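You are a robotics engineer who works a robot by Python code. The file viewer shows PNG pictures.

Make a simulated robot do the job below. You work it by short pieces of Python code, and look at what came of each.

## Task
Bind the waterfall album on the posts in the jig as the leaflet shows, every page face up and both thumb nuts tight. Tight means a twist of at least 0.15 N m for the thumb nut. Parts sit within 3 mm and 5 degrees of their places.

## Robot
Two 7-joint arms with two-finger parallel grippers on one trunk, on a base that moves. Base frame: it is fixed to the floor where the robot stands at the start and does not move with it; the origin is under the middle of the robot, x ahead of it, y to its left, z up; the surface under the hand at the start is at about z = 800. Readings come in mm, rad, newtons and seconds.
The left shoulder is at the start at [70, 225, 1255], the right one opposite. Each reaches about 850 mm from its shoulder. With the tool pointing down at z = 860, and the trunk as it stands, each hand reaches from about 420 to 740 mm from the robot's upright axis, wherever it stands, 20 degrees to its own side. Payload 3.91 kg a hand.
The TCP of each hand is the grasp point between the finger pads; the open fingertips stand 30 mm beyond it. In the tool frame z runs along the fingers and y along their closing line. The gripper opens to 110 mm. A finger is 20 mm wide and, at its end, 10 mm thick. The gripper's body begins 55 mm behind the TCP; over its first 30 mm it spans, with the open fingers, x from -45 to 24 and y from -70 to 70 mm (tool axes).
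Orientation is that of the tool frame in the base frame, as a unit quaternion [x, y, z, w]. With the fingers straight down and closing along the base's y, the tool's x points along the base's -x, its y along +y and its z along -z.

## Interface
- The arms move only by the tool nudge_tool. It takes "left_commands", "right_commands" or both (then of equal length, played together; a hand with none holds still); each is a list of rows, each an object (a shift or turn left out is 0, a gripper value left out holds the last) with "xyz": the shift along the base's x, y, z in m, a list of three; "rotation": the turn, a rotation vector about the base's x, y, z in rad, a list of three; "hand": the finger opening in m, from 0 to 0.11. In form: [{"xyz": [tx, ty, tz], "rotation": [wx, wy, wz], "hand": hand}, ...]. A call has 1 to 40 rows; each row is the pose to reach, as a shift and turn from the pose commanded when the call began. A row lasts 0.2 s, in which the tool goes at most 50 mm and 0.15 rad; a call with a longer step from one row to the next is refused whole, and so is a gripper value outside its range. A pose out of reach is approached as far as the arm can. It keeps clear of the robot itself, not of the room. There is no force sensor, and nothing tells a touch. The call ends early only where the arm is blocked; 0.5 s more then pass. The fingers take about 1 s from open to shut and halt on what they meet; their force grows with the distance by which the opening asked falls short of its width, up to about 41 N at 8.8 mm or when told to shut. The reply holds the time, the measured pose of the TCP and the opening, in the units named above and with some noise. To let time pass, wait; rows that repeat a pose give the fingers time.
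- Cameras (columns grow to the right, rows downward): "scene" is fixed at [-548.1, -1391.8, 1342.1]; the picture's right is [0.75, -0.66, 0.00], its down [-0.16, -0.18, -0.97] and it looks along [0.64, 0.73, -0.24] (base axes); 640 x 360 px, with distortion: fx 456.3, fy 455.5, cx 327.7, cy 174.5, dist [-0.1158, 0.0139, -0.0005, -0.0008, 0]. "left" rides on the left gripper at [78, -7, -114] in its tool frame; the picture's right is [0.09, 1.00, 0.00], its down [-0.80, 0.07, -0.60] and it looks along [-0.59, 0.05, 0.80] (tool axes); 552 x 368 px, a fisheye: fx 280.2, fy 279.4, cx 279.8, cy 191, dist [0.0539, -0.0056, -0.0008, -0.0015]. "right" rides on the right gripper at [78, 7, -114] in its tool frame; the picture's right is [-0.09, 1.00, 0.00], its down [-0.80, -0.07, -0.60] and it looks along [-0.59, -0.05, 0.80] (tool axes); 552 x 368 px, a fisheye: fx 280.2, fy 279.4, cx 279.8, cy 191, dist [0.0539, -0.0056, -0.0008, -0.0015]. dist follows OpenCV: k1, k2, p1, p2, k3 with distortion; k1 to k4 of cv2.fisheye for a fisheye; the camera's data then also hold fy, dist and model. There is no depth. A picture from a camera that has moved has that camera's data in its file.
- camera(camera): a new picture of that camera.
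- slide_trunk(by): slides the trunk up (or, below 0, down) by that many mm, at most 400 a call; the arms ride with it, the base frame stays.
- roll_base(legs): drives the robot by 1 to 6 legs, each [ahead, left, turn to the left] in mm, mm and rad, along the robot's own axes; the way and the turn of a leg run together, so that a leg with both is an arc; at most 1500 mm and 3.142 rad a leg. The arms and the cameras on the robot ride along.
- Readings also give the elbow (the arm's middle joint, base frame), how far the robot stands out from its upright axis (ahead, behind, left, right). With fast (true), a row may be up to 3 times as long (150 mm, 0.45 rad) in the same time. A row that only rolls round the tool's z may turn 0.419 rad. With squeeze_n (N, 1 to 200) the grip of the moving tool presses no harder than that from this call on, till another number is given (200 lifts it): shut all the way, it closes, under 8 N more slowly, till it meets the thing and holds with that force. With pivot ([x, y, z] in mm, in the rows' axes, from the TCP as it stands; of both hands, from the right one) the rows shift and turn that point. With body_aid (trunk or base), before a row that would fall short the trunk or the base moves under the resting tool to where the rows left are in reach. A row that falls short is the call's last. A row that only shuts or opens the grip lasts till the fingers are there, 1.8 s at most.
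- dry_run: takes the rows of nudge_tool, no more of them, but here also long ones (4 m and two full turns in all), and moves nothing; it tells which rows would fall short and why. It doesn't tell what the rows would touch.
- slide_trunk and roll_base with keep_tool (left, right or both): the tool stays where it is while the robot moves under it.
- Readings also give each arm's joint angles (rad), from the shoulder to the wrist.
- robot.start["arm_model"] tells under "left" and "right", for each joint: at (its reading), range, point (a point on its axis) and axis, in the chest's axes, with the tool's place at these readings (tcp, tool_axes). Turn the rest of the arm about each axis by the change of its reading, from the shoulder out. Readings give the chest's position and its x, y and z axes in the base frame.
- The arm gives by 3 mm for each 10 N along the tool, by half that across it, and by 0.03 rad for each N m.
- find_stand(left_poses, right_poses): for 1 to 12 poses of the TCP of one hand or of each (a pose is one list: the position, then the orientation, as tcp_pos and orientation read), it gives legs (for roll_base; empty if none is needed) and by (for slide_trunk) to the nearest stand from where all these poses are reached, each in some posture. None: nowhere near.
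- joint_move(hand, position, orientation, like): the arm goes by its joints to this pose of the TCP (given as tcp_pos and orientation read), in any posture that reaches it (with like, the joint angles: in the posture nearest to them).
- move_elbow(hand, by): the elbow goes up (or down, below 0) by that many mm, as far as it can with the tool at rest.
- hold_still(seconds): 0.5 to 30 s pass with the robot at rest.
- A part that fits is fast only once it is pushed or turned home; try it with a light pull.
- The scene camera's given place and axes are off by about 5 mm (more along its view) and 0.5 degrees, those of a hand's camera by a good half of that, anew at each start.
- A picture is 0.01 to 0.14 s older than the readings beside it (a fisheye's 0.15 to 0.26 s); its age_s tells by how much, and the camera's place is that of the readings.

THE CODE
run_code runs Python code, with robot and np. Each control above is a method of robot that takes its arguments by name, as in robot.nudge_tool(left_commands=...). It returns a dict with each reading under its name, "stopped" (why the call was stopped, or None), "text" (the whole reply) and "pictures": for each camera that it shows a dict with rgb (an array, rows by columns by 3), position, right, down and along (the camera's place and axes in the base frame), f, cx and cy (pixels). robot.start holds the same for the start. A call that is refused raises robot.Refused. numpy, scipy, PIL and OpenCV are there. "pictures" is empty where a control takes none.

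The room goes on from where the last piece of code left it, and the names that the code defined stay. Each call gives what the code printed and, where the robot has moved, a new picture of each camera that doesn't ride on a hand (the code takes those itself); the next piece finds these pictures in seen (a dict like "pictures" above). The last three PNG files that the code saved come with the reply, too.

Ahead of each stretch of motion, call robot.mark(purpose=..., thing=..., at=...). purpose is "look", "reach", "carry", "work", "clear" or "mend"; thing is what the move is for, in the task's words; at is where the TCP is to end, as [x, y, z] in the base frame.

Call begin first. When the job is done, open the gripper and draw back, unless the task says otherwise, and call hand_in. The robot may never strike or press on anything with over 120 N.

Request:
begin()

```text
The code runs in /workdir/runs/start0.
clock: 0.0
left_tcp_pos: [373.3, -33.7, 1114.3]
left_orientation: [0.0, 1.0, 0.001, 0.0]
left_opening: 110.1
left_joint angles: [2.145, 0.168, -1.726, 1.862, -1.346, 0.524, -3.002]
left_elbow: [321.8, 255.6, 1414.3]
right_tcp_pos: [373.4, -487.9, 1141.7]
right_orientation: [0.001, 1.0, 0.001, -0.001]
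right_opening: 110.3
right_joint angles: [0.079, 2.124, -0.049, 1.81, -1.466, 0.543, 1.805]
right_elbow: [77.6, -480.1, 1417.2]
trunk travel left (down, up): [-750.0, 190.0]
robot x, y, heading: [-2.0, -1.5, 0.001]
stands out: [419.0, 265.0, 313.0, 557.0]
chest position: [3.4, -2.5, 1256.8]
chest axes: [[1.0, 0.0, -0.0032], [0.0, 1.0, 0.0021], [0.0032, -0.0021, 1.0]]
at 0 s; pictures: scene
```

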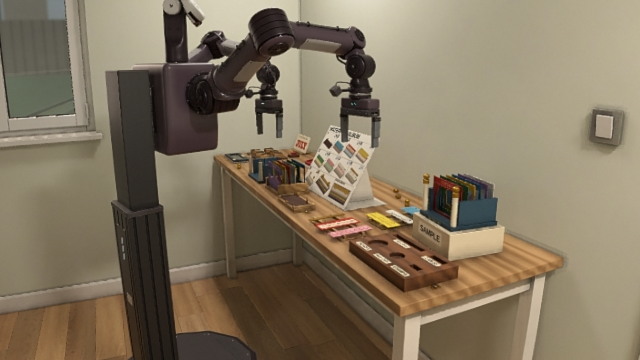

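```python
from PIL import Image
import cv2, json
def save(p,name,scale=2):
    im=Image.fromarray(np.asarray(p['rgb']).astype(np.uint8))
    im=im.resize((im.width*scale,im.height*scale),Image.LANCZOS); im.save(name)
P={}
for c in ['scene','left','right']:
    r=robot.camera(camera=c)
    p=r['pictures'][c]; P[c]=p
    save(p,c+'.png',3 if c=='scene' else 2)
    print(c,{k:v for k,v in p.items() if k!='rgb'})
print(r['text'])
print(robot.start.keys())
print(robot.start['arm_model'])
```

```text
scene {'position': array([ -548.1, -1391.8,  1342.1]), 'right': array([ 0.7506, -0.6607,  0.    ]), 'down': array([-0.1562, -0.1774, -0.9717]), 'along': array([ 0.642 ,  0.7294, -0.2364]), 'f': 456.3, 'cx': 327.7, 'cy': 174.5, 'fy': 455.5, 'dist': array([-0.1158,  0.0139, -0.0005, -0.0008,  0.    ]), 'model': 'radial', 'age_s': 0.124}
left {'position': array([ 295.8,  -39.4, 1227.5]), 'right': array([-0.0882,  0.9961,  0.0025]), 'down': array([0.8003, 0.0694, 0.5956]), 'along': array([ 0.5931,  0.0545, -0.8033]), 'f': 280.2, 'cx': 279.8, 'cy': 191.0, 'fy': 279.4, 'dist': array([ 0.0539, -0.0056, -0.0008, -0.0015]), 'model': 'fisheye', 'age_s': 0.215}
right {'position': array([ 295.7, -479.8, 1255.9]), 'right': array([8.88e-02, 9.96e-01, 1.00e-04]), 'down': array([ 0.8016, -0.0715,  0.5935]), 'along': array([ 0.5912, -0.0525, -0.8048]), 'f': 280.2, 'cx': 279.8, 'cy': 191.0, 'fy': 279.4, 'dist': array([ 0.0539, -0.0056, -0.0008, -0.0015]), 'model': 'fisheye', 'age_s': 0.218}
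taken
dict_keys(['stopped', 'text', 'clock', 'left_tcp_pos', 'left_orientation', 'left_opening', 'left_joint angles', 'left_elbow', 'right_tcp_pos', 'right_orientation', 'right_opening', 'right_joint angles', 'right_elbow', 'trunk travel left (down, up)', 'robot x, y, heading', 'stands out', 'chest position', 'chest axes', 'pictures', 'arm_model'])
{'left': {'at': [2.14518, 0.16825, -1.72613, 1.86244, -1.34547, 0.52273, -3.00214], 'range': [[-1.15192, 2.96706], [-0.40143, 2.56563], [-2.56563, 2.56563], [0.03491, 2.51327], [-1.46608, 1.46608], [-2.00713, 2.00713], [-3.00197, 3.00197]], 'point': [[65.9, 157.7, 0.1], [65.9, 227.7, -0.1], [140.3, 242.8, 48.3], [318.2, 258.7, 160.6], [328.5, -23.3, 116.4], [365.9, -28.8, 51.6], [366.2, -28.9, -3.4]], 'axis': [[0.0, -1.0, 0.0021], [-0.546, 0.0018, 0.8378], [-0.826, -0.1685, -0.5379], [0.5177, 0.1508, -0.8422], [-0.8552, 0.1187, -0.5045], [0.139, 0.9903, -0.0025], [-0.0055, 0.0034, 1.0]], 'slides': [False, False, False, False, False, False, False], 'tcp': [367.0, -29.4, -138.4], 'tool_axes': [[-1.0, -0.0001, -0.0055], [-0.0001, 1.0, -0.0034], [0.0055, -0.0034, -1.0]]}, 'right': {'at': [0.07871, 2.12424, -0.04869, 1.80991, -1.46538, 0.54297, 1.80519], 'range': [[-1.15192, 2.96706], [-0.40143, 2.56563], [-2.56563, 2.56563], [0.03491, 2.51327], [-1.46608, 1.46608], [-2.00713, 2.00713], [-3.00197, 3.00197]], 'point': [[65.9, -152.3, 0.7], [65.9, -222.3, 0.9], [62.0, -298.8, 48.2], [73.0, -477.7, 159.4], [356.4, -444.0, 145.5], [365.7, -481.9, 81.5], [366.0, -482.1, 26.5]], 'axis': [[0.0, -1.0, 0.0021], [-0.9966, -0.0002, -0.0819], [-0.043, -0.8496, 0.5257], [-0.0211, 0.5268, 0.8497], [0.1948, -0.8314, 0.5203], [0.973, 0.2309, 0.0047], [0.0056, -0.003, -1.0]], 'slides': [False, False, False, False, False, False, False], 'tcp': [366.7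, -482.5, -108.5], 'tool_axes': [[-1.0, 0.0013, -0.0056], [0.0013, 1.0, -0.003], [0.0056, -0.003, -1.0]]}}
at 0 s; pictures: scene.png, left.png, right.png
```

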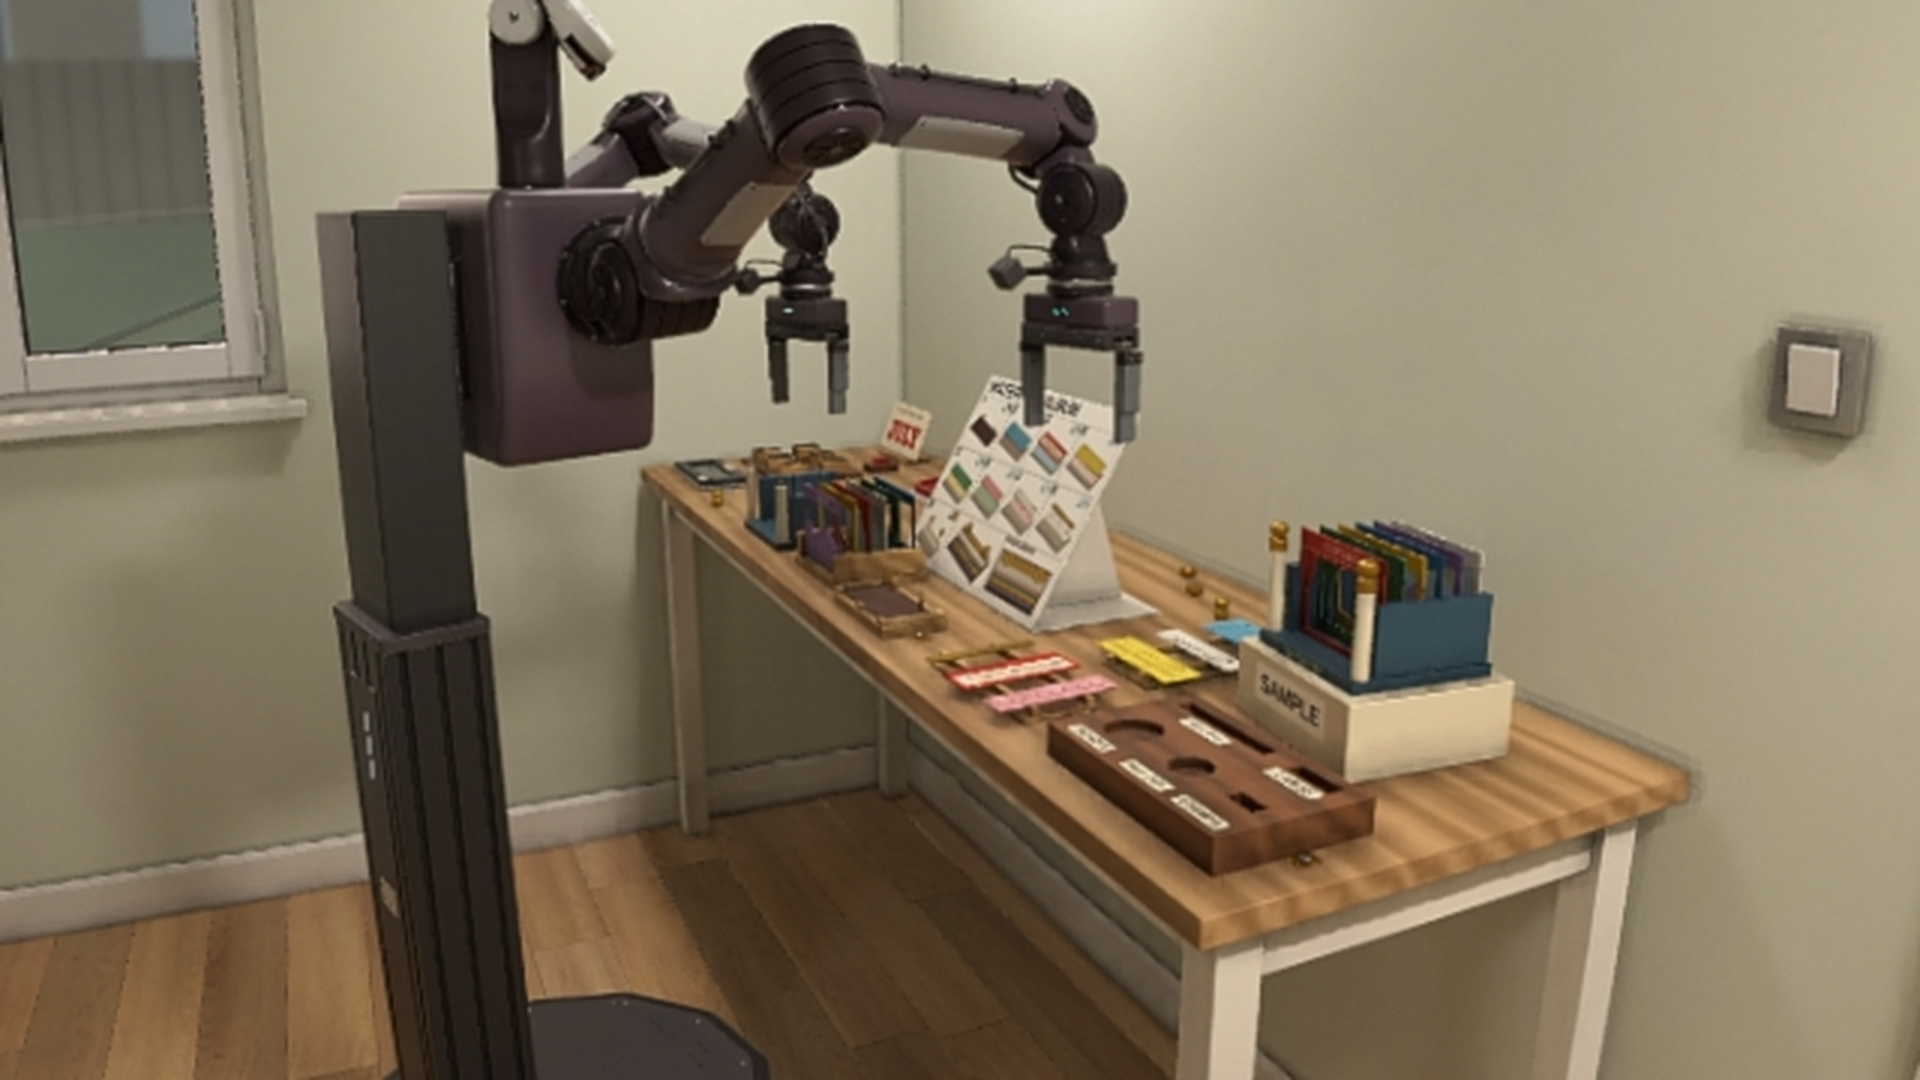

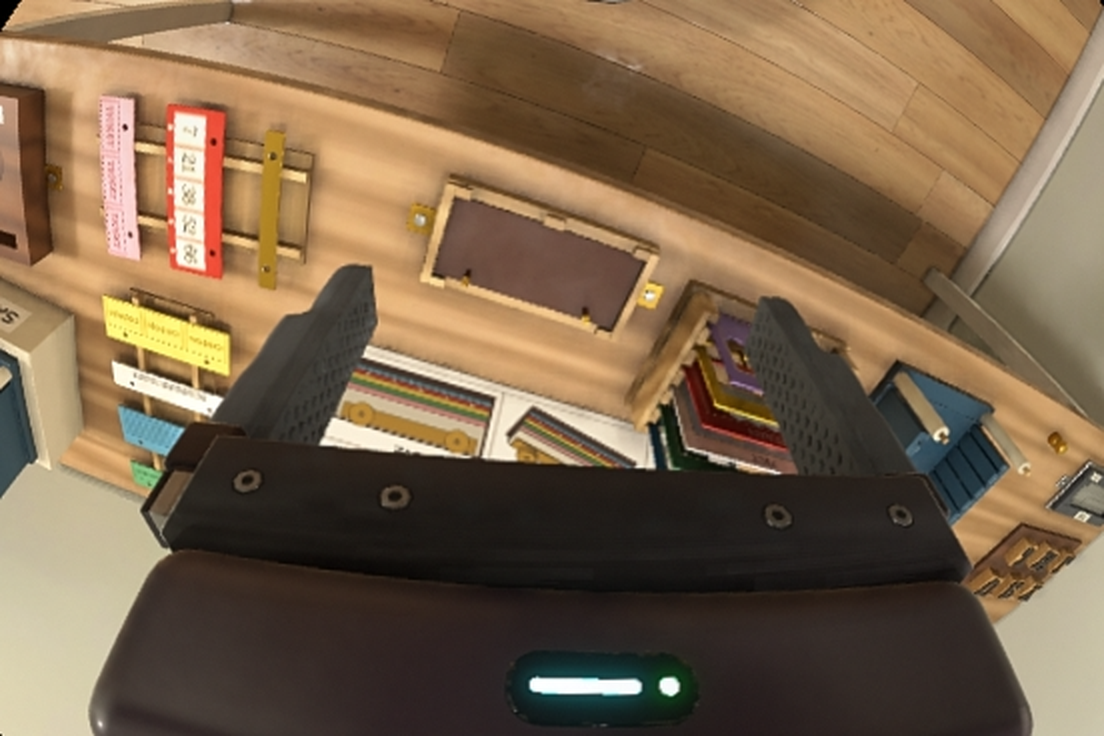

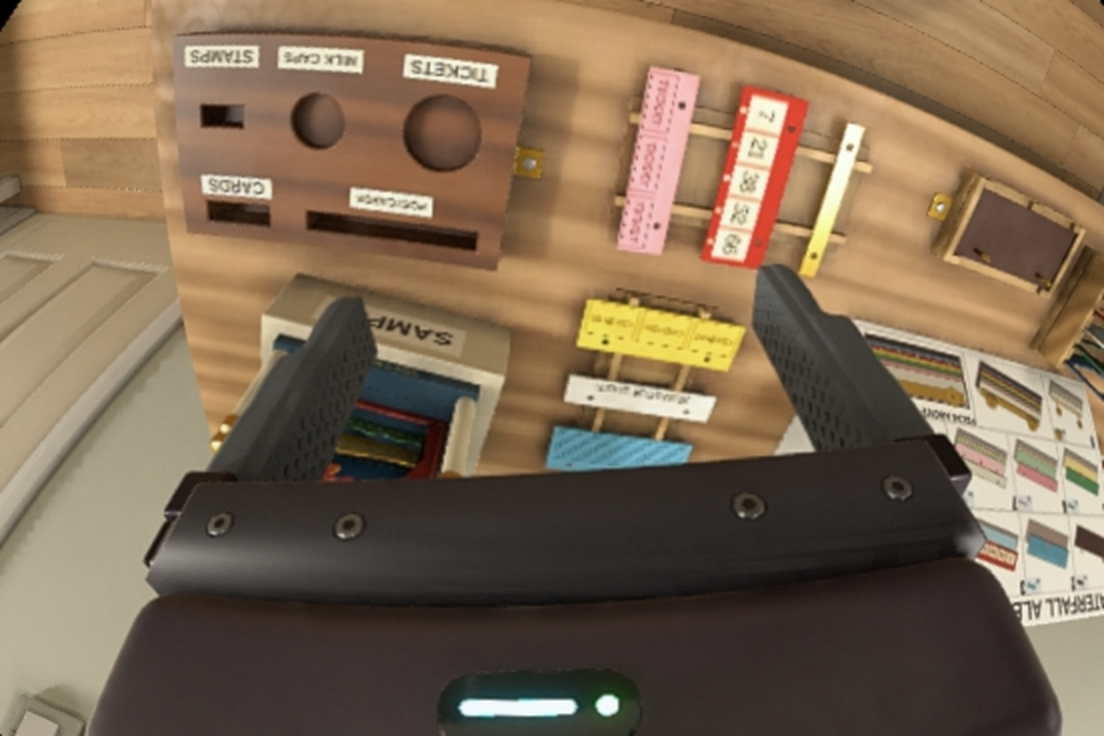

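```python
from scipy.spatial.transform import Rotation as Rot
def axes(p):
    R=np.array([p['right'],p['down'],p['along']],float)
    U,S,Vt=np.linalg.svd(R); return U@Vt
def proj(p,X):
    X=np.asarray(X,float); sh=X.shape[:-1]
    c=(X.reshape(-1,3)-np.array(p['position']))@axes(p).T
    d=p['dist']
    if p['model']=='fisheye':
        r=np.hypot(c[:,0],c[:,1]); th=np.arctan2(r,c[:,2])
        td=th*(1+d[0]*th**2+d[1]*th**4+d[2]*th**6+d[3]*th**8)
        s=td/np.maximum(r,1e-9); u=c[:,0]*s; v=c[:,1]*s
        u=np.where(th>1.5,1e3,u)
    else:
        x=c[:,0]/c[:,2]; y=c[:,1]/c[:,2]; r2=x*x+y*y
        k=1+d[0]*r2+d[1]*r2**2+d[4]*r2**3
        u=x*k+2*d[2]*x*y+d[3]*(r2+2*x*x); v=y*k+d[2]*(r2+2*y*y)+2*d[3]*x*y
    return np.stack([u*p['f']+p['cx'],v*p['fy']+p['cy']],-1).reshape(sh+(2,))
def ray(p,u,v):
    x=(u-p['cx'])/p['f']; y=(v-p['cy'])/p['fy']; d=p['dist']
    if p['model']=='fisheye':
        td=np.hypot(x,y); th=td
        for _ in range(30): th=td/(1+d[0]*th**2+d[1]*th**4+d[2]*th**6+d[3]*th**8)
        s=np.sin(th)/max(td,1e-9); c=np.array([x*s,y*s,np.cos(th)])
    else:
        q=cv2.undistortPointsIter(np.array([[[u,v]]],float),np.array([[p['f'],0,p['cx']],[0,p['fy'],p['cy']],[0,0,1]]),np.array(d),None,None,(3,50,1e-9))[0,0]
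        c=np.array([q[0],q[1],1]); c/=np.linalg.norm(c)
    return axes(p).T@c
def hit(p,u,v,z):
    r=ray(p,u,v); o=np.array(p['position'],float); return o+r*(z-o[2])/r[2]
def tri(obs):
    A=np.zeros((3,3)); b=np.zeros(3)
    for p,u,v in obs:
        r=ray(p,u,v); M=np.eye(3)-np.outer(r,r); A+=M; b+=M@np.array(p['position'])
    X=np.linalg.solve(A,b)
    return X,[np.round(proj(p,X)-[u,v],2) for p,u,v in obs]
def snap(c,n=6):
    ps=[robot.camera(camera=c)['pictures'][c] for _ in range(n)]
    p=dict(ps[-1]); p['rgb']=np.mean([q['rgb'].astype(float) for q in ps],0)
    for k in ['position','right','down','along']: p[k]=np.mean([q[k] for q in ps],0)
    return p
def ortho(p,z,x0,x1,y0,y1,s=2,name=None,grid=50):
    # picture: up = +x, left = +y
    xs=x1-(np.arange(int((x1-x0)*s))+.5)/s; ys=y1-(np.arange(int((y1-y0)*s))+.5)/s
    XX,YY=np.meshgrid(xs,ys,indexing='ij')
    uv=proj(p,np.stack([XX,YY,np.full_like(XX,z)],-1)).astype(np.float32)
    im=cv2.remap(np.asarray(p['rgb']).astype(np.float32),uv[...,0],uv[...,1],cv2.INTER_CUBIC)
    im=np.clip(im,0,255).astype(np.uint8).copy()
    if grid:
        for x in np.arange(np.ceil(x0/grid)*grid,x1+1e-6,grid):
            r=int((x1-x)*s); cv2.line(im,(0,r),(12,r),(0,255,255),1); cv2.putText(im,str(int(x)),(14,r+4),0,0.4,(0,255,255),1)
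            for y in np.arange(np.ceil(y0/grid)*grid,y1+1e-6,grid):
                cv2.drawMarker(im,(int((y1-y)*s),r),(0,255,255),cv2.MARKER_CROSS,5,1)
        for y in np.arange(np.ceil(y0/grid)*grid,y1+1e-6,grid):
            c=int((y1-y)*s); cv2.line(im,(c,0),(c,12),(0,255,255),1); cv2.putText(im,str(int(y)),(c-12,24),0,0.4,(0,255,255),1)
    if name: Image.fromarray(im).save(name)
    return im
def crop(p,u0,v0,u1,v1,s,name=None,rot=False,ticks=10):
    M=np.array([[s,0,-u0*s],[0,s,-v0*s]],float)
    im=cv2.warpAffine(np.asarray(p['rgb']).astype(np.float32),M,(int((u1-u0)*s),int((v1-v0)*s)),flags=cv2.INTER_CUBIC)
    im=np.clip(im,0,255).astype(np.uint8).copy()
    if rot: im=im[::-1,::-1].copy()
    elif ticks:
        for u in range(int(np.ceil(u0/ticks)*ticks),int(u1),ticks):
            c=int((u-u0)*s); cv2.line(im,(c,0),(c,8),(0,255,255),1); cv2.putText(im,str(u),(c-12,20),0,0.38,(0,255,255),1)
        for v in range(int(np.ceil(v0/ticks)*ticks),int(v1),ticks):
            c=int((v-v0)*s); cv2.line(im,(0,c),(8,c),(0,255,255),1); cv2.putText(im,str(v),(10,c+4),0,0.38,(0,255,255),1)
    if name: Image.fromarray(im).save(name)
    return im
S0=snap('scene',12); L0=snap('left',12); R0=snap('right',12)
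crop(S0,290,115,400,220,10,'a.png')
ortho(L0,805,250,750,-450,500,1.6,'b.png')
ortho(R0,805,250,800,-800,100,1.6,'c.png')
```

```text
at 0 s; pictures: a.png, b.png, c.png
```

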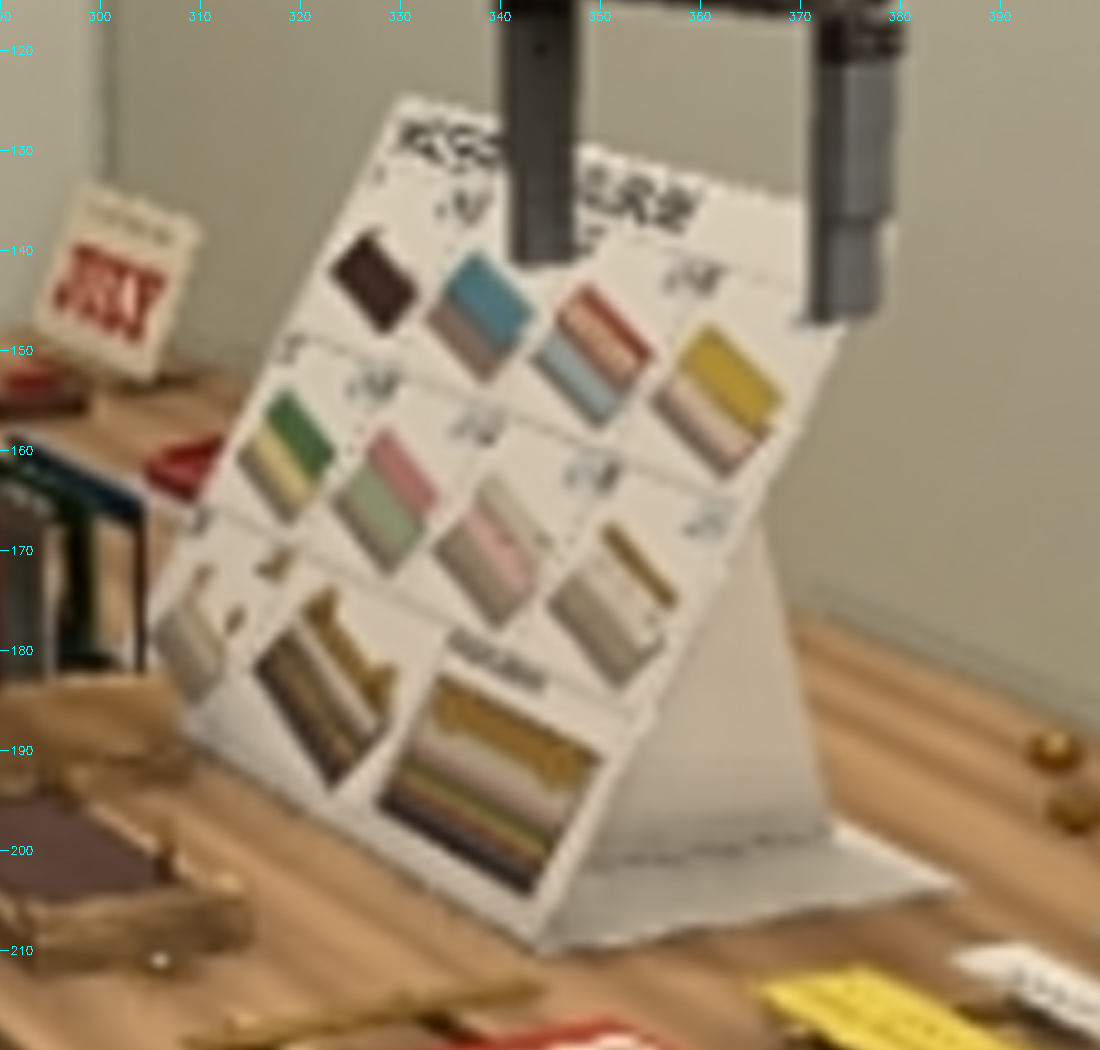

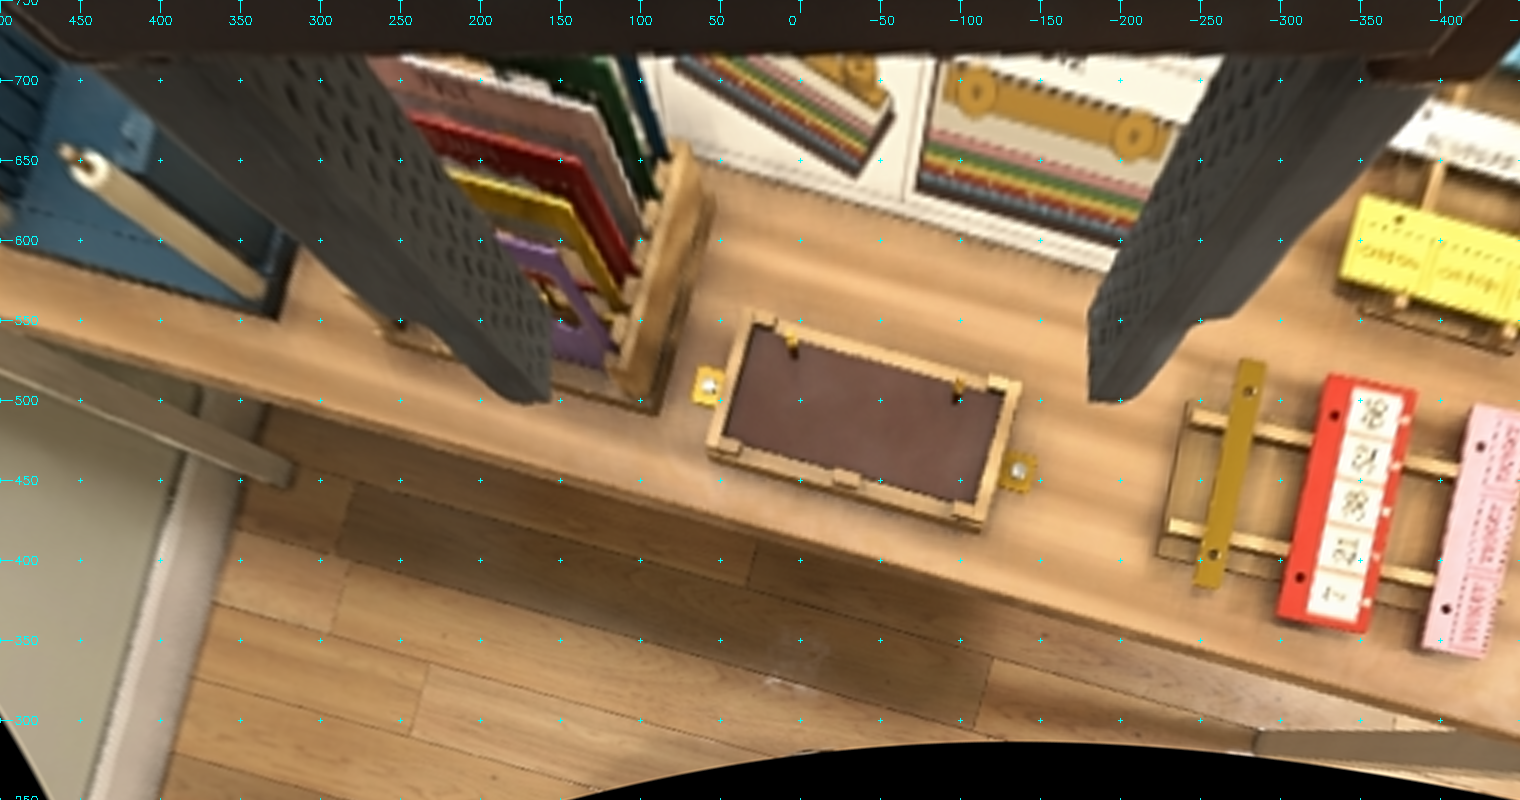

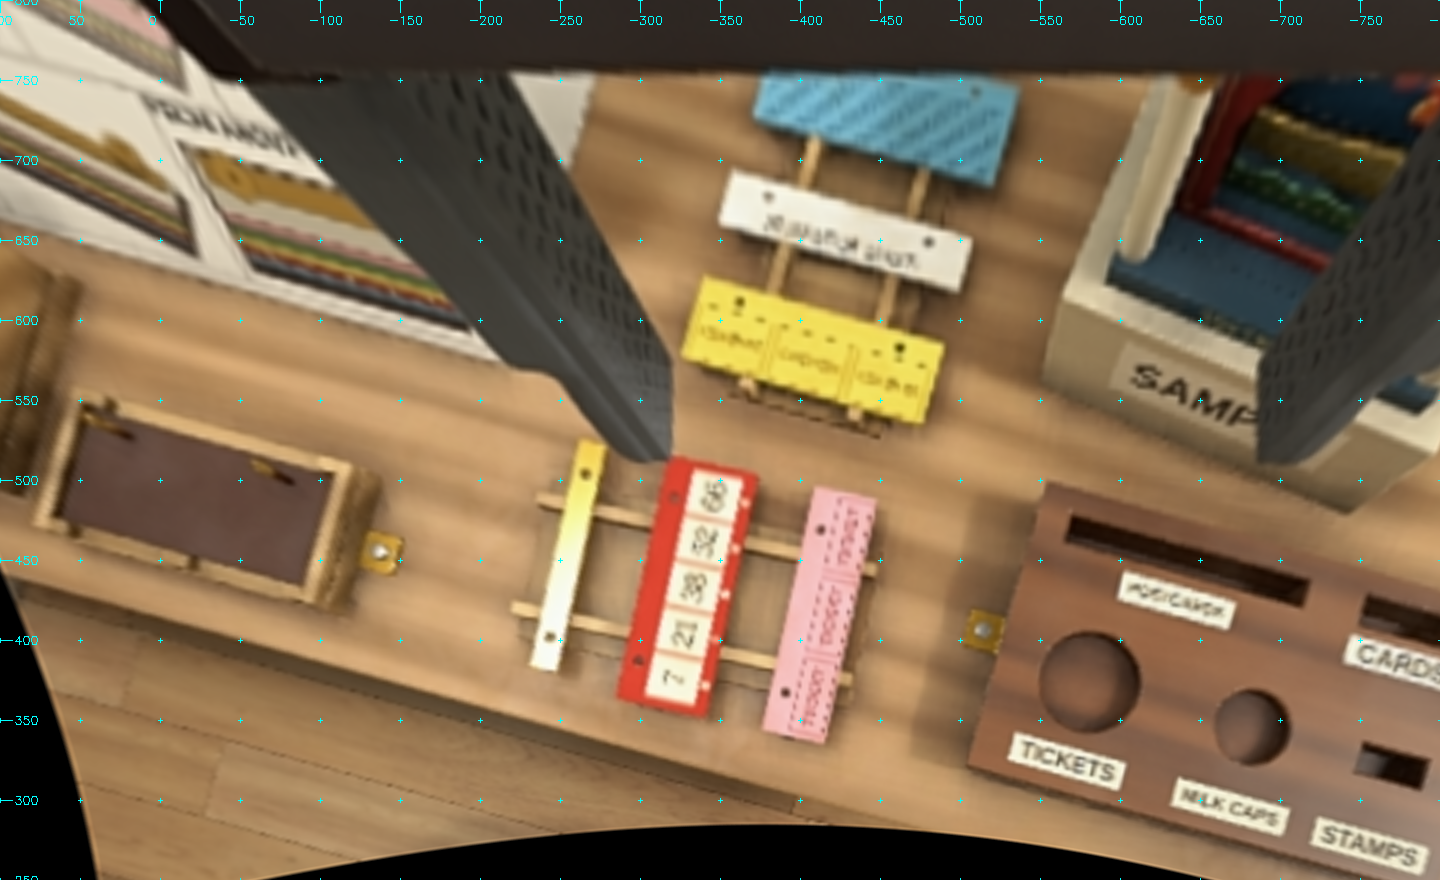

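```python
crop(S0,360,170,450,240,14,'a.png')
crop(R0,400,140,552,330,6,'b.png',rot=True)
crop(S0,260,165,390,250,11,'c.png')
```

```text
at 0 s; pictures: a.png, b.png, c.png
```

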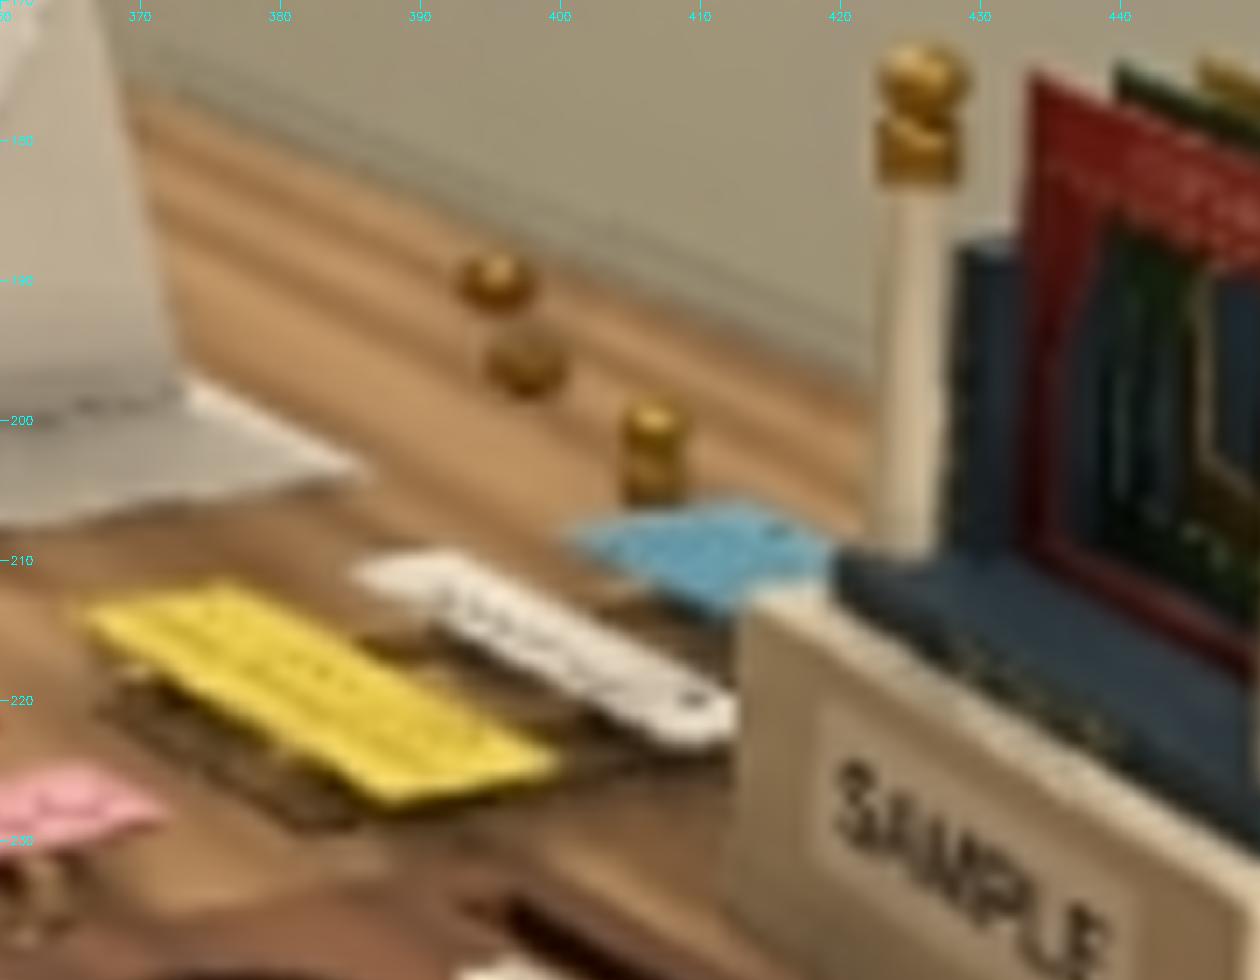

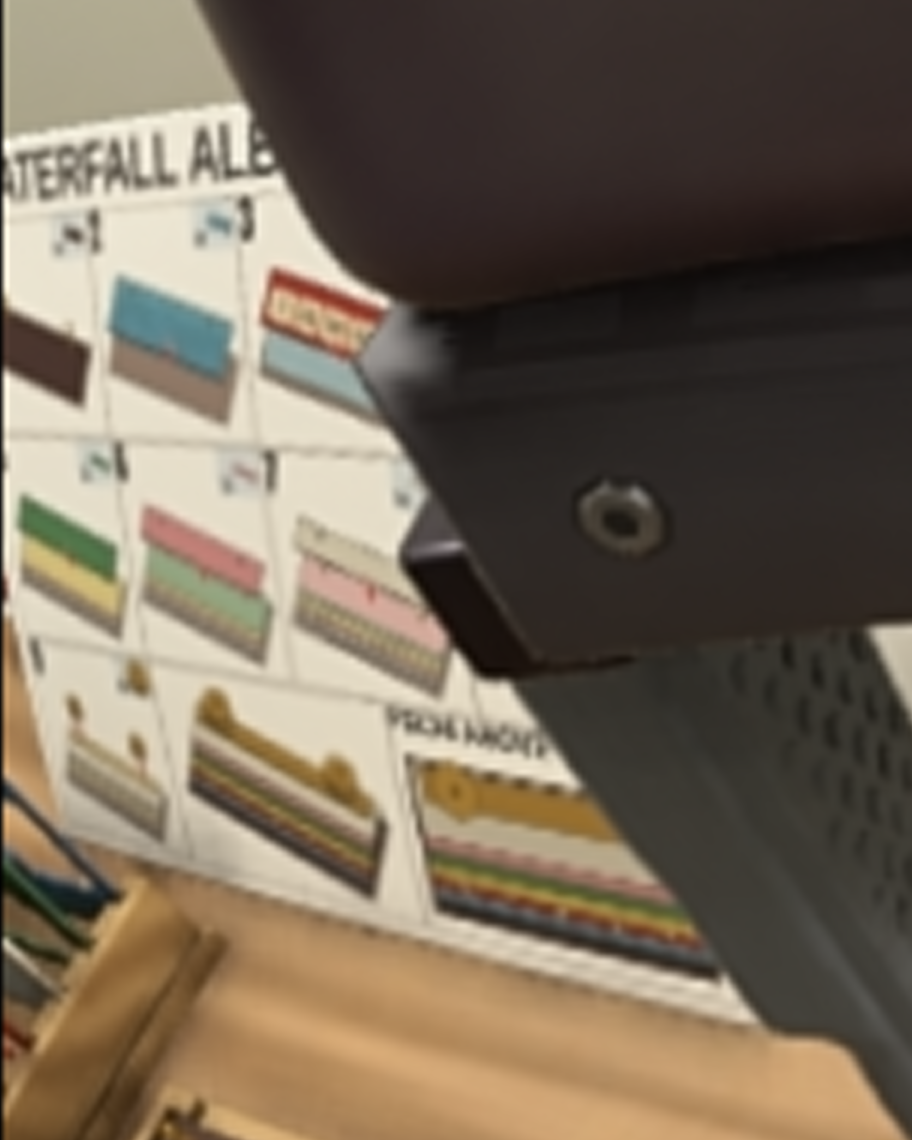

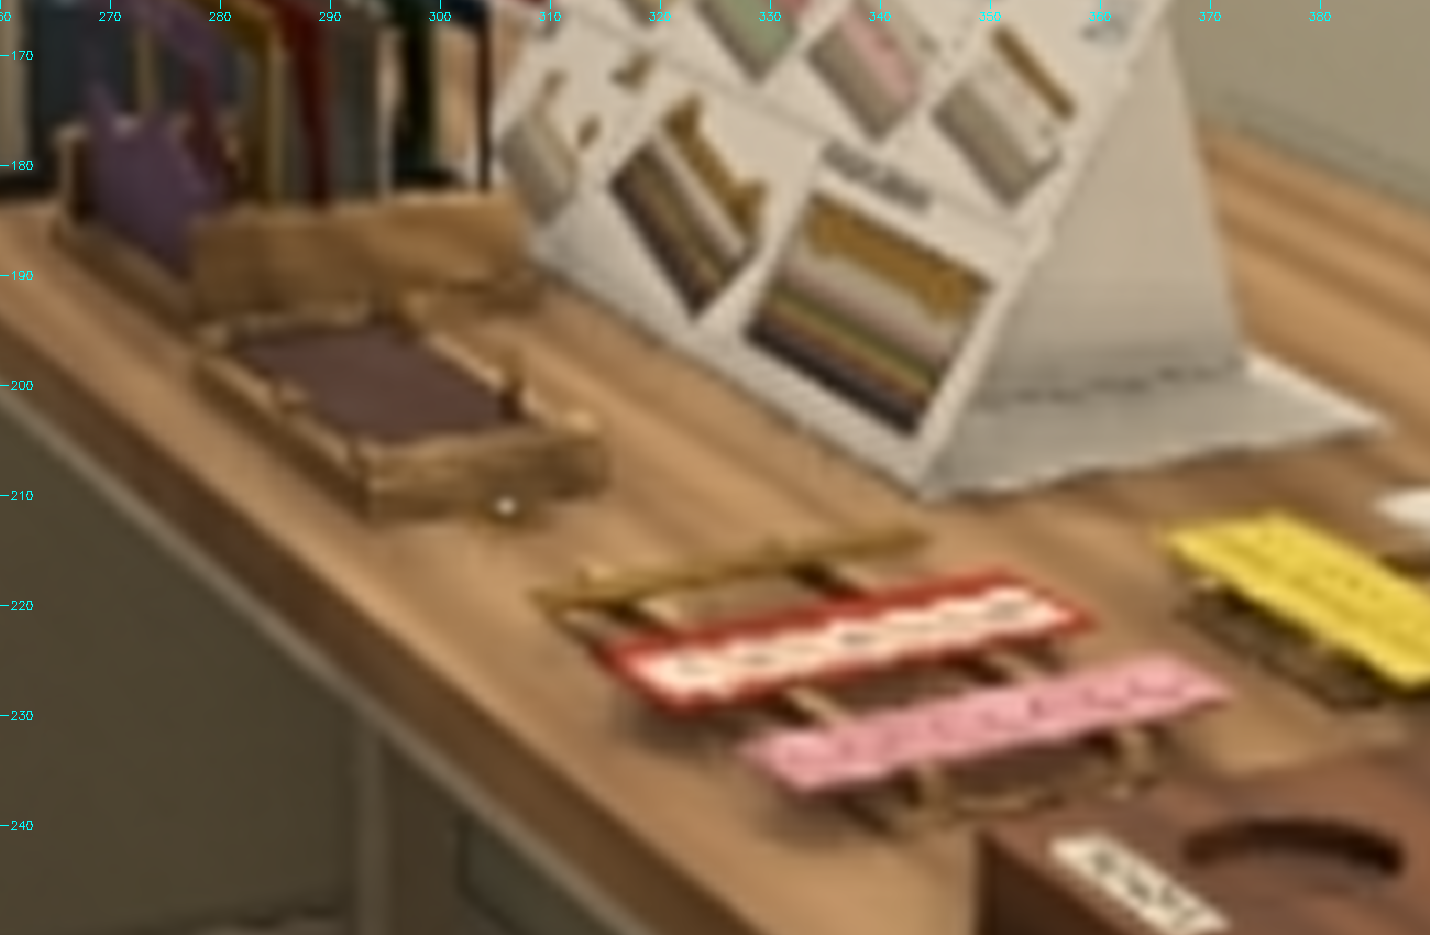

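```python
crop(L0,195,75,345,180,10,'a.png')
crop(L0,30,35,170,255,5,'b.png')
crop(R0,260,20,450,245,5,'c.png')
```

```text
at 0 s; pictures: a.png, b.png, c.png
```

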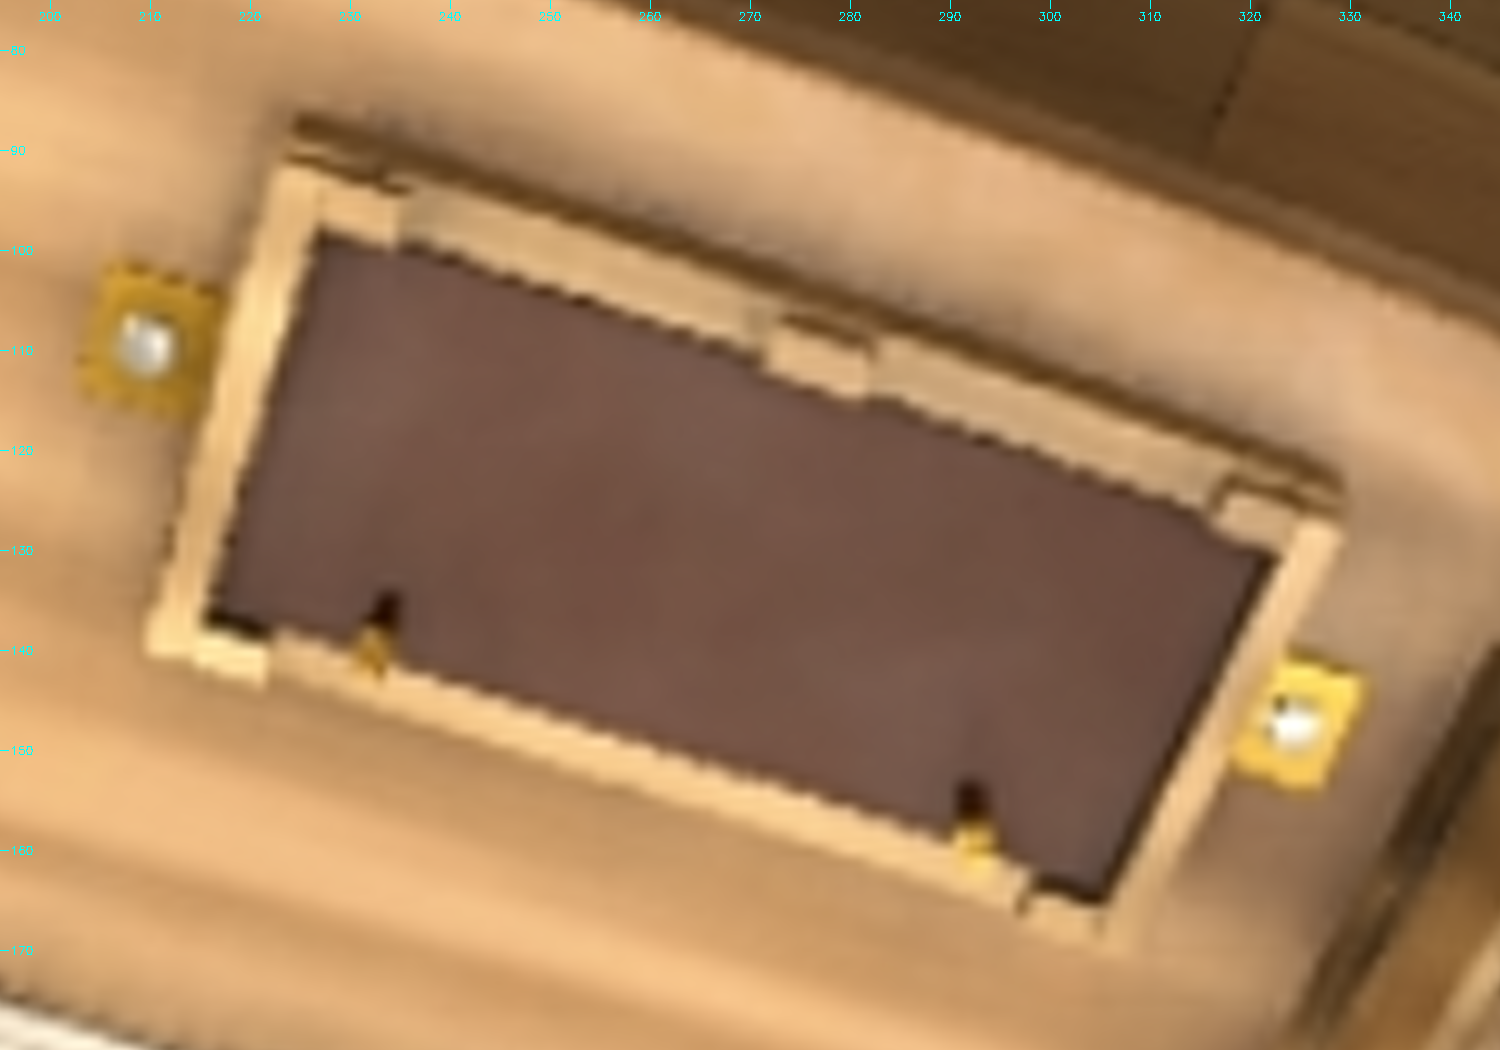

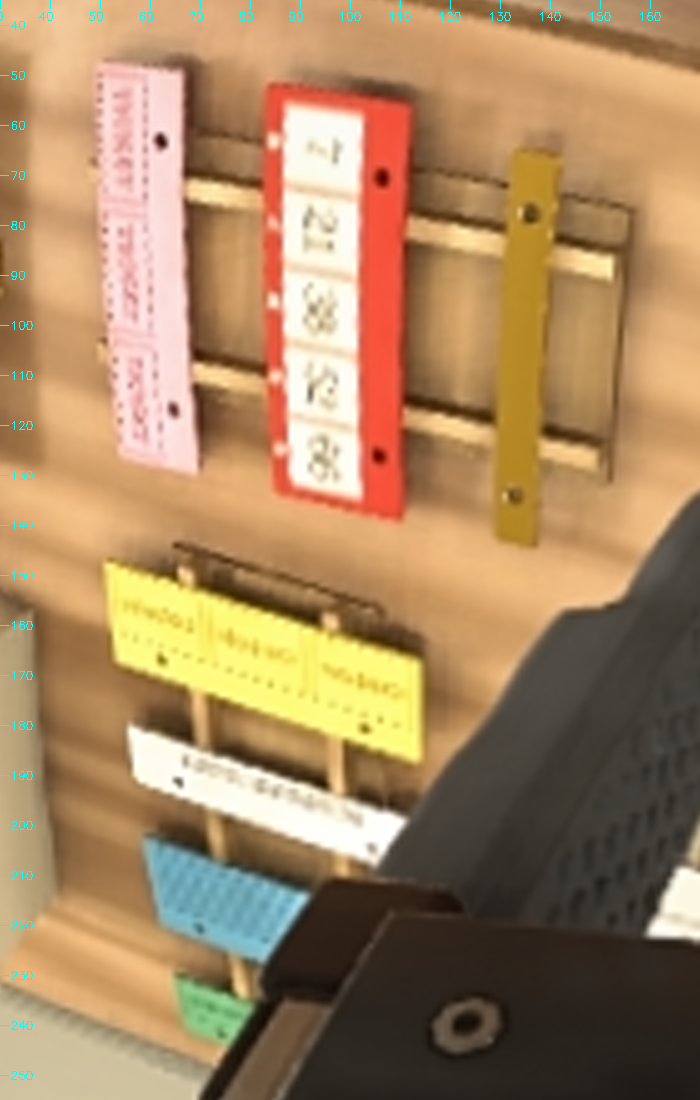

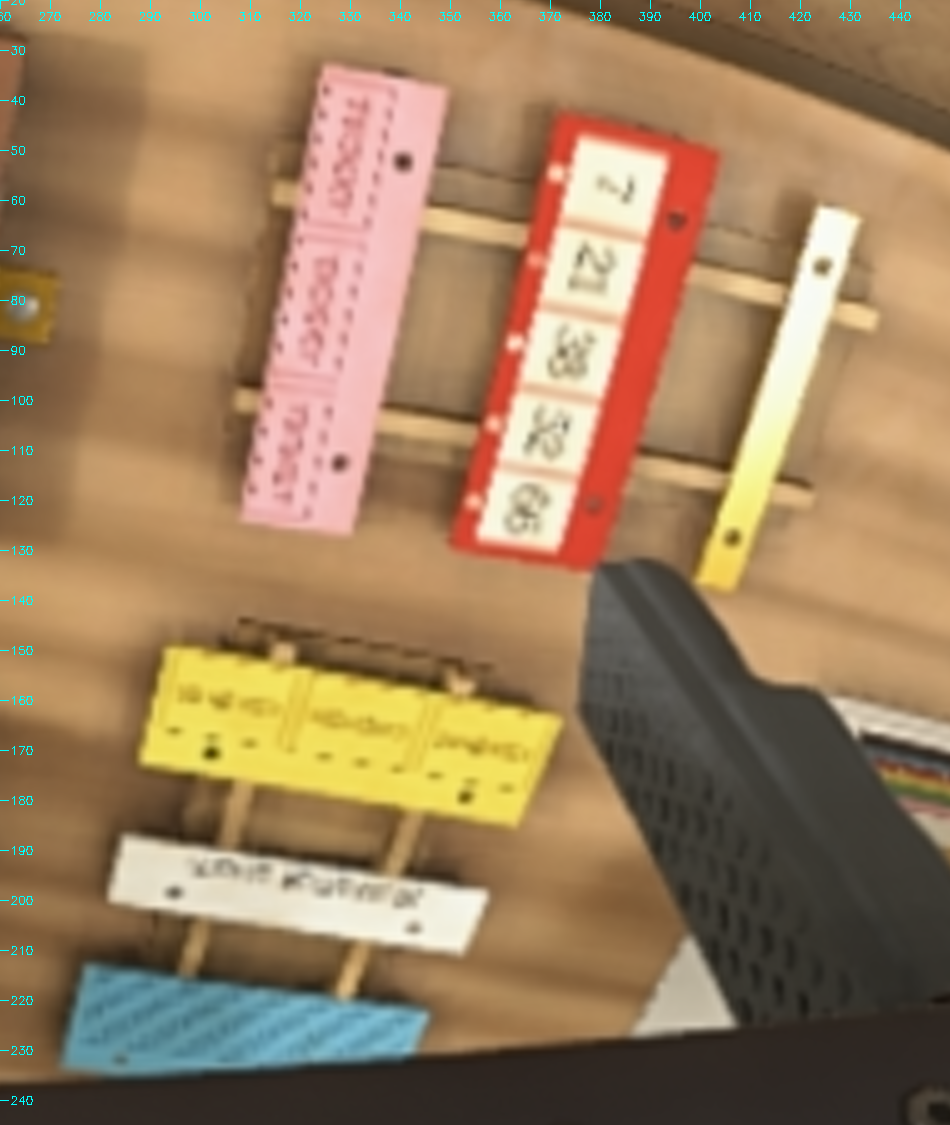

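```python
np.set_printoptions(precision=1,suppress=True,linewidth=160)
pts={
'pinkH1':((62.3,63.2),(340.5,52.3)),'pinkH2':((64.8,116.8),(327.8,112.6)),
'redH1':((106.4,70.6),(395.2,64.0)),'redH2':((105.8,126),(378.7,120.8)),
'barH1':((136.2,77.6),(424.3,73)),'barH2':((133,134),(406.5,127.4)),
'yelH1':((62.3,166.8),(302.3,170.5)),'yelH2':((102.9,180.6),(353.1,179.1)),
'whH1':((65.7,191.2),(294.8,198.4)),'whH2':((104.2,204.4),(342.8,205.5)),
'blH1':((69.8,220.6),(284.2,231.8)),
}
for k,(a,b) in pts.items():
    X,e=tri([(L0,*a),(R0,*b)]); print(k,X,e,'scene',proj(S0,X))
crop(R0,455,75,552,160,12,'a.png')
for uv in [(395.5,191),(397.5,196.5),(406.7,205)]:
    print(hit(S0,*uv,806))
```

```text
pinkH1 [ 366.2 -393.3  816.6] [array([-0.1, -0.6]), array([0. , 0.7])] scene [336.1 234.7]
pinkH2 [ 465.3 -414.8  815.9] [array([-0. , -0.3]), array([0. , 0.4])] scene [362.9 229.4]
redH1 [ 385.3 -304.2  817.7] [array([-0. , -0.6]), array([0. , 0.6])] scene [322.3 225.7]
redH2 [ 484.  -325.6  816.8] [array([-0. , -0.2]), array([0. , 0.3])] scene [348.2 221. ]
barH1 [ 398.9 -251.1  818.5] [array([-0. , -0.5]), array([0. , 0.5])] scene [315.2 220.6]
barH2 [ 497.7 -272.3  818.5] [array([ 0. , -0.3]), array([0. , 0.3])] scene [340.5 215.9]
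yelH1 [ 576.3 -462.7  815.3] [array([ 0. , -0.2]), array([0. , 0.2])] scene [396.3 225.5]
yelH2 [ 603.3 -365.2  816.5] [array([ 0. , -0.3]), array([0. , 0.3])] scene [380.2 216.4]
whH1 [ 641.  -480.4  815. ] [array([ 0. , -0.2]), array([0. , 0.2])] scene [412.5 222.5]
whH2 [ 667.2 -382.6  816.5] [array([ 0. , -0.1]), array([0. , 0.1])] scene [395.7 213.7]
blH1 [ 732.5 -508.9  815.1] [array([ 0. , -0.1]), array([0. , 0.2])] scene [435.2 218.6]
[ 928.2 -159.7  806. ]
[ 869.6 -220.5  806. ]
[ 805.8 -321.3  806. ]
at 0 s; pictures: a.png
```

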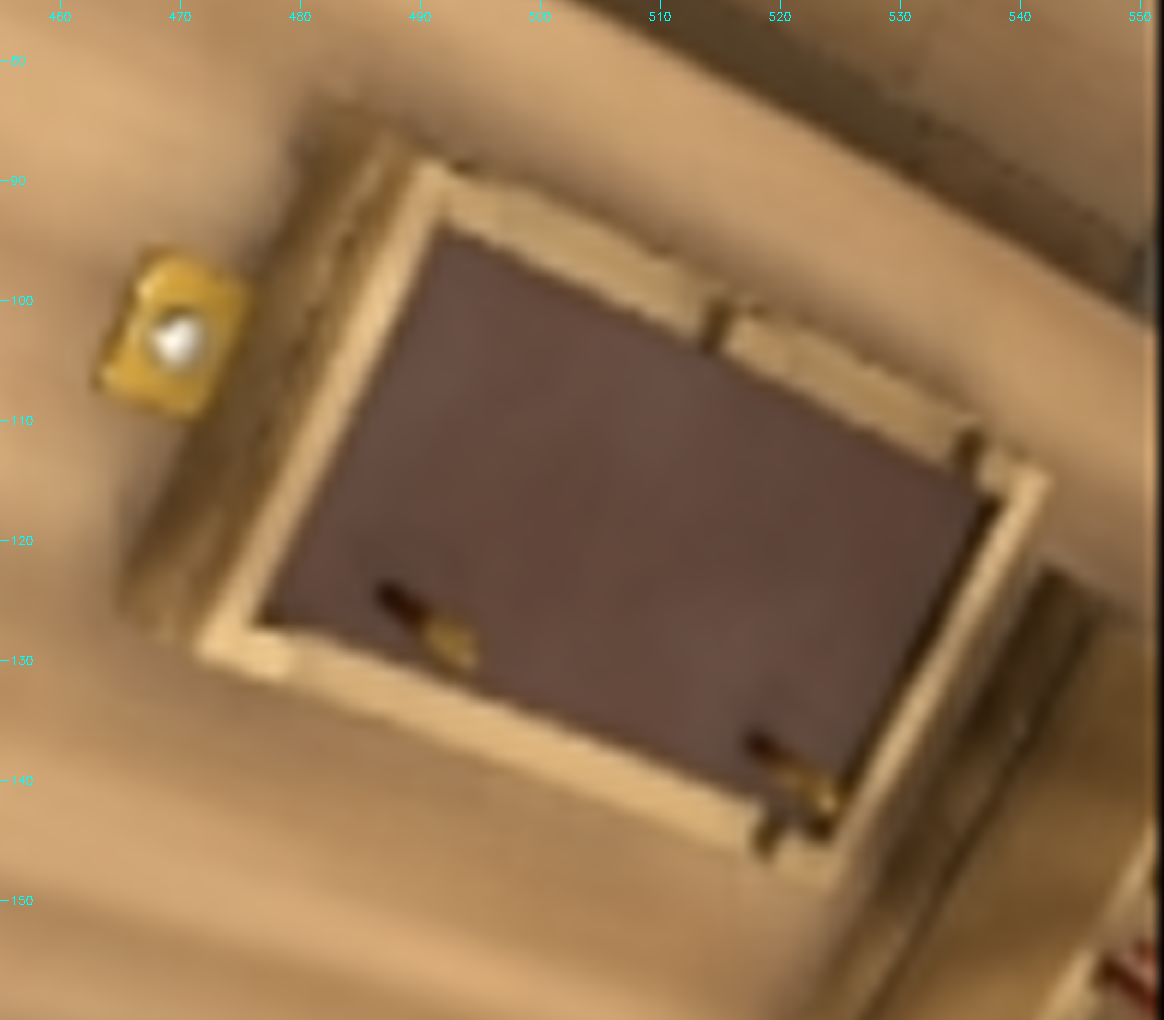

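```python
pts={
'p1base':((233.6,135.8),(487.3,124.3)),'p1tip':((232.3,141.2),(493.8,129.8)),
'p2base':((292.1,154.5),(518.2,136.9)),'p2tip':((292.6,160.6),(524.2,141.8)),
'screw':((209.6,109.5),(469.6,103.3)),
'jigc1':((209.8,140.3),(471.4,129.3)),'jigc2':((222.6,91.5),(490.3,88.3)),'jigc3':((329,128.5),(542.3,114.8)),
}
for k,(a,b) in pts.items():
    X,e=tri([(L0,*a),(R0,*b)]); print(k,X,e,'scene',proj(S0,X))
for uv in [(395.5,191),(397.5,196.5),(406.7,205)]:
    print(hit(S0,uv[0]+2.9,uv[1]+2.7,804))
for nm,c in {'yel':[(293,149),(372,163),(363.5,185.3),(287.6,172.8)],'wh':[(284.5,186.8),(357.8,197.8),(352.8,211),(281.3,200)],'blue':[(277,212.3),(346,222.3),(272,233.3)],
 'pink':[(324.8,32.5),(349.8,37.5),(330.6,127),(308,124)],'red':[(371.5,42),(404,50.5),(380,134.2),(349.8,129.3)],'bar':[(423.8,60.5),(432,63.5),(407,138.3),(399,137)]}.items():
    X=np.array([hit(R0,*u,816.5) for u in c]); print(nm,X[:,:2].round(1).tolist(),np.linalg.norm(X-np.roll(X,-1,0),axis=1))
print(hit(L0,65,229.5,816),hit(L0,67.5,238.5,816),hit(L0,74.3,241.5,816))
# leaflet
print('leaflet',[hit(S0,u+2.9,v+2.7,797) for u,v in [(344,210.3),(386.5,203.3),(308,188),(373,197.5)]])
print('table',[hit(S0,u/3+2.9,v/3+2.7,797) for u,v in [(1203,922),(1690,775),(642,468),(1110,527)]])
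print('sample',[hit(S0,u/3+2.9,v/3+2.7,797) for u,v in [(1347,783),(1508,755),(1240,692)]])
```

```text
p1base [491.9 -95.2 820.8] [array([ 0. , -0.4]), array([0. , 0.3])] scene [307.7 204.4]
p1tip [492.3 -94.3 841.9] [array([-0. ,  0.4]), array([-0. , -0.3])] scene [307.6 199. ]
p2base [518.7   1.8 821.5] [array([ 0. , -0.1]), array([0. , 0.1])] scene [297.7 197.4]
p2tip [518.8   1.7 842.2] [array([-0. ,  0.2]), array([-0. , -0.2])] scene [297.7 192.5]
screw [ 455.8 -137.   803.8] [array([ 0. , -0.1]), array([0. , 0.1])] scene [307.3 213.2]
jigc1 [ 501.3 -133.9  823.3] [array([ 0. , -0.3]), array([0. , 0.2])] scene [316.2 205.6]
jigc2 [ 418.  -111.9  824.9] [array([ 0. , -0.3]), array([0. , 0.3])] scene [294.9 208.3]
jigc3 [464.4  53.8 824.9] [array([ 0. , -0.2]), array([0. , 0.2])] scene [279.  196.4]
[ 910.4 -191.2  804. ]
[ 853.6 -249.6  804. ]
[ 792.  -346.9  804. ]
yel [[528.5, -477.1], [568.7, -330.7], [619.2, -343.1], [577.7, -490.3]] [151.8  52.  152.9  50.9]
wh [[609.2, -498.6], [649.7, -352.4], [684.3, -360.3], [641.0, -507.5]] [151.7  35.5 153.5  33. ]
blue [[672.6, -519.1], [715.5, -373.0], [733.0, -536.0]] [152.3 164.   62.6]
pink [[333.8, -416.4], [342.5, -378.7], [491.0, -410.3], [482.7, -448.8]] [ 38.7 151.8  39.3 152.4]
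red [[349.6, -344.5], [362.2, -290.0], [509.6, -320.9], [497.3, -376.7]] [ 55.9 150.6  57.1 151.1]
bar [[377.4, -253.4], [381.8, -237.5], [520.0, -267.3], [516.7, -283.7]] [ 16.4 141.3  16.7 142.6]
[ 767.3 -540.8  816. ] [ 801.3 -549.   816. ] [ 809.  -529.2  816. ]
leaflet [array([ 581.8, -217.2,  797. ]), array([ 767.1, -265.9,  797. ]), array([676.7, 111.8, 797. ]), array([ 785.3, -176.6,  797. ])]
table [array([ 194.9, -811.6,  797. ]), array([ 748.6, -965.7,  797. ]), array([ 701.1, 1023.2,  797. ]), array([1045.3,   84. ,  797. ])]
sample [array([ 490.6, -742.2,  797. ]), array([ 664. , -815.9,  797. ]), array([ 606.2, -524.7,  797. ])]
at 0 s; pictures: none, as the robot has not moved
```

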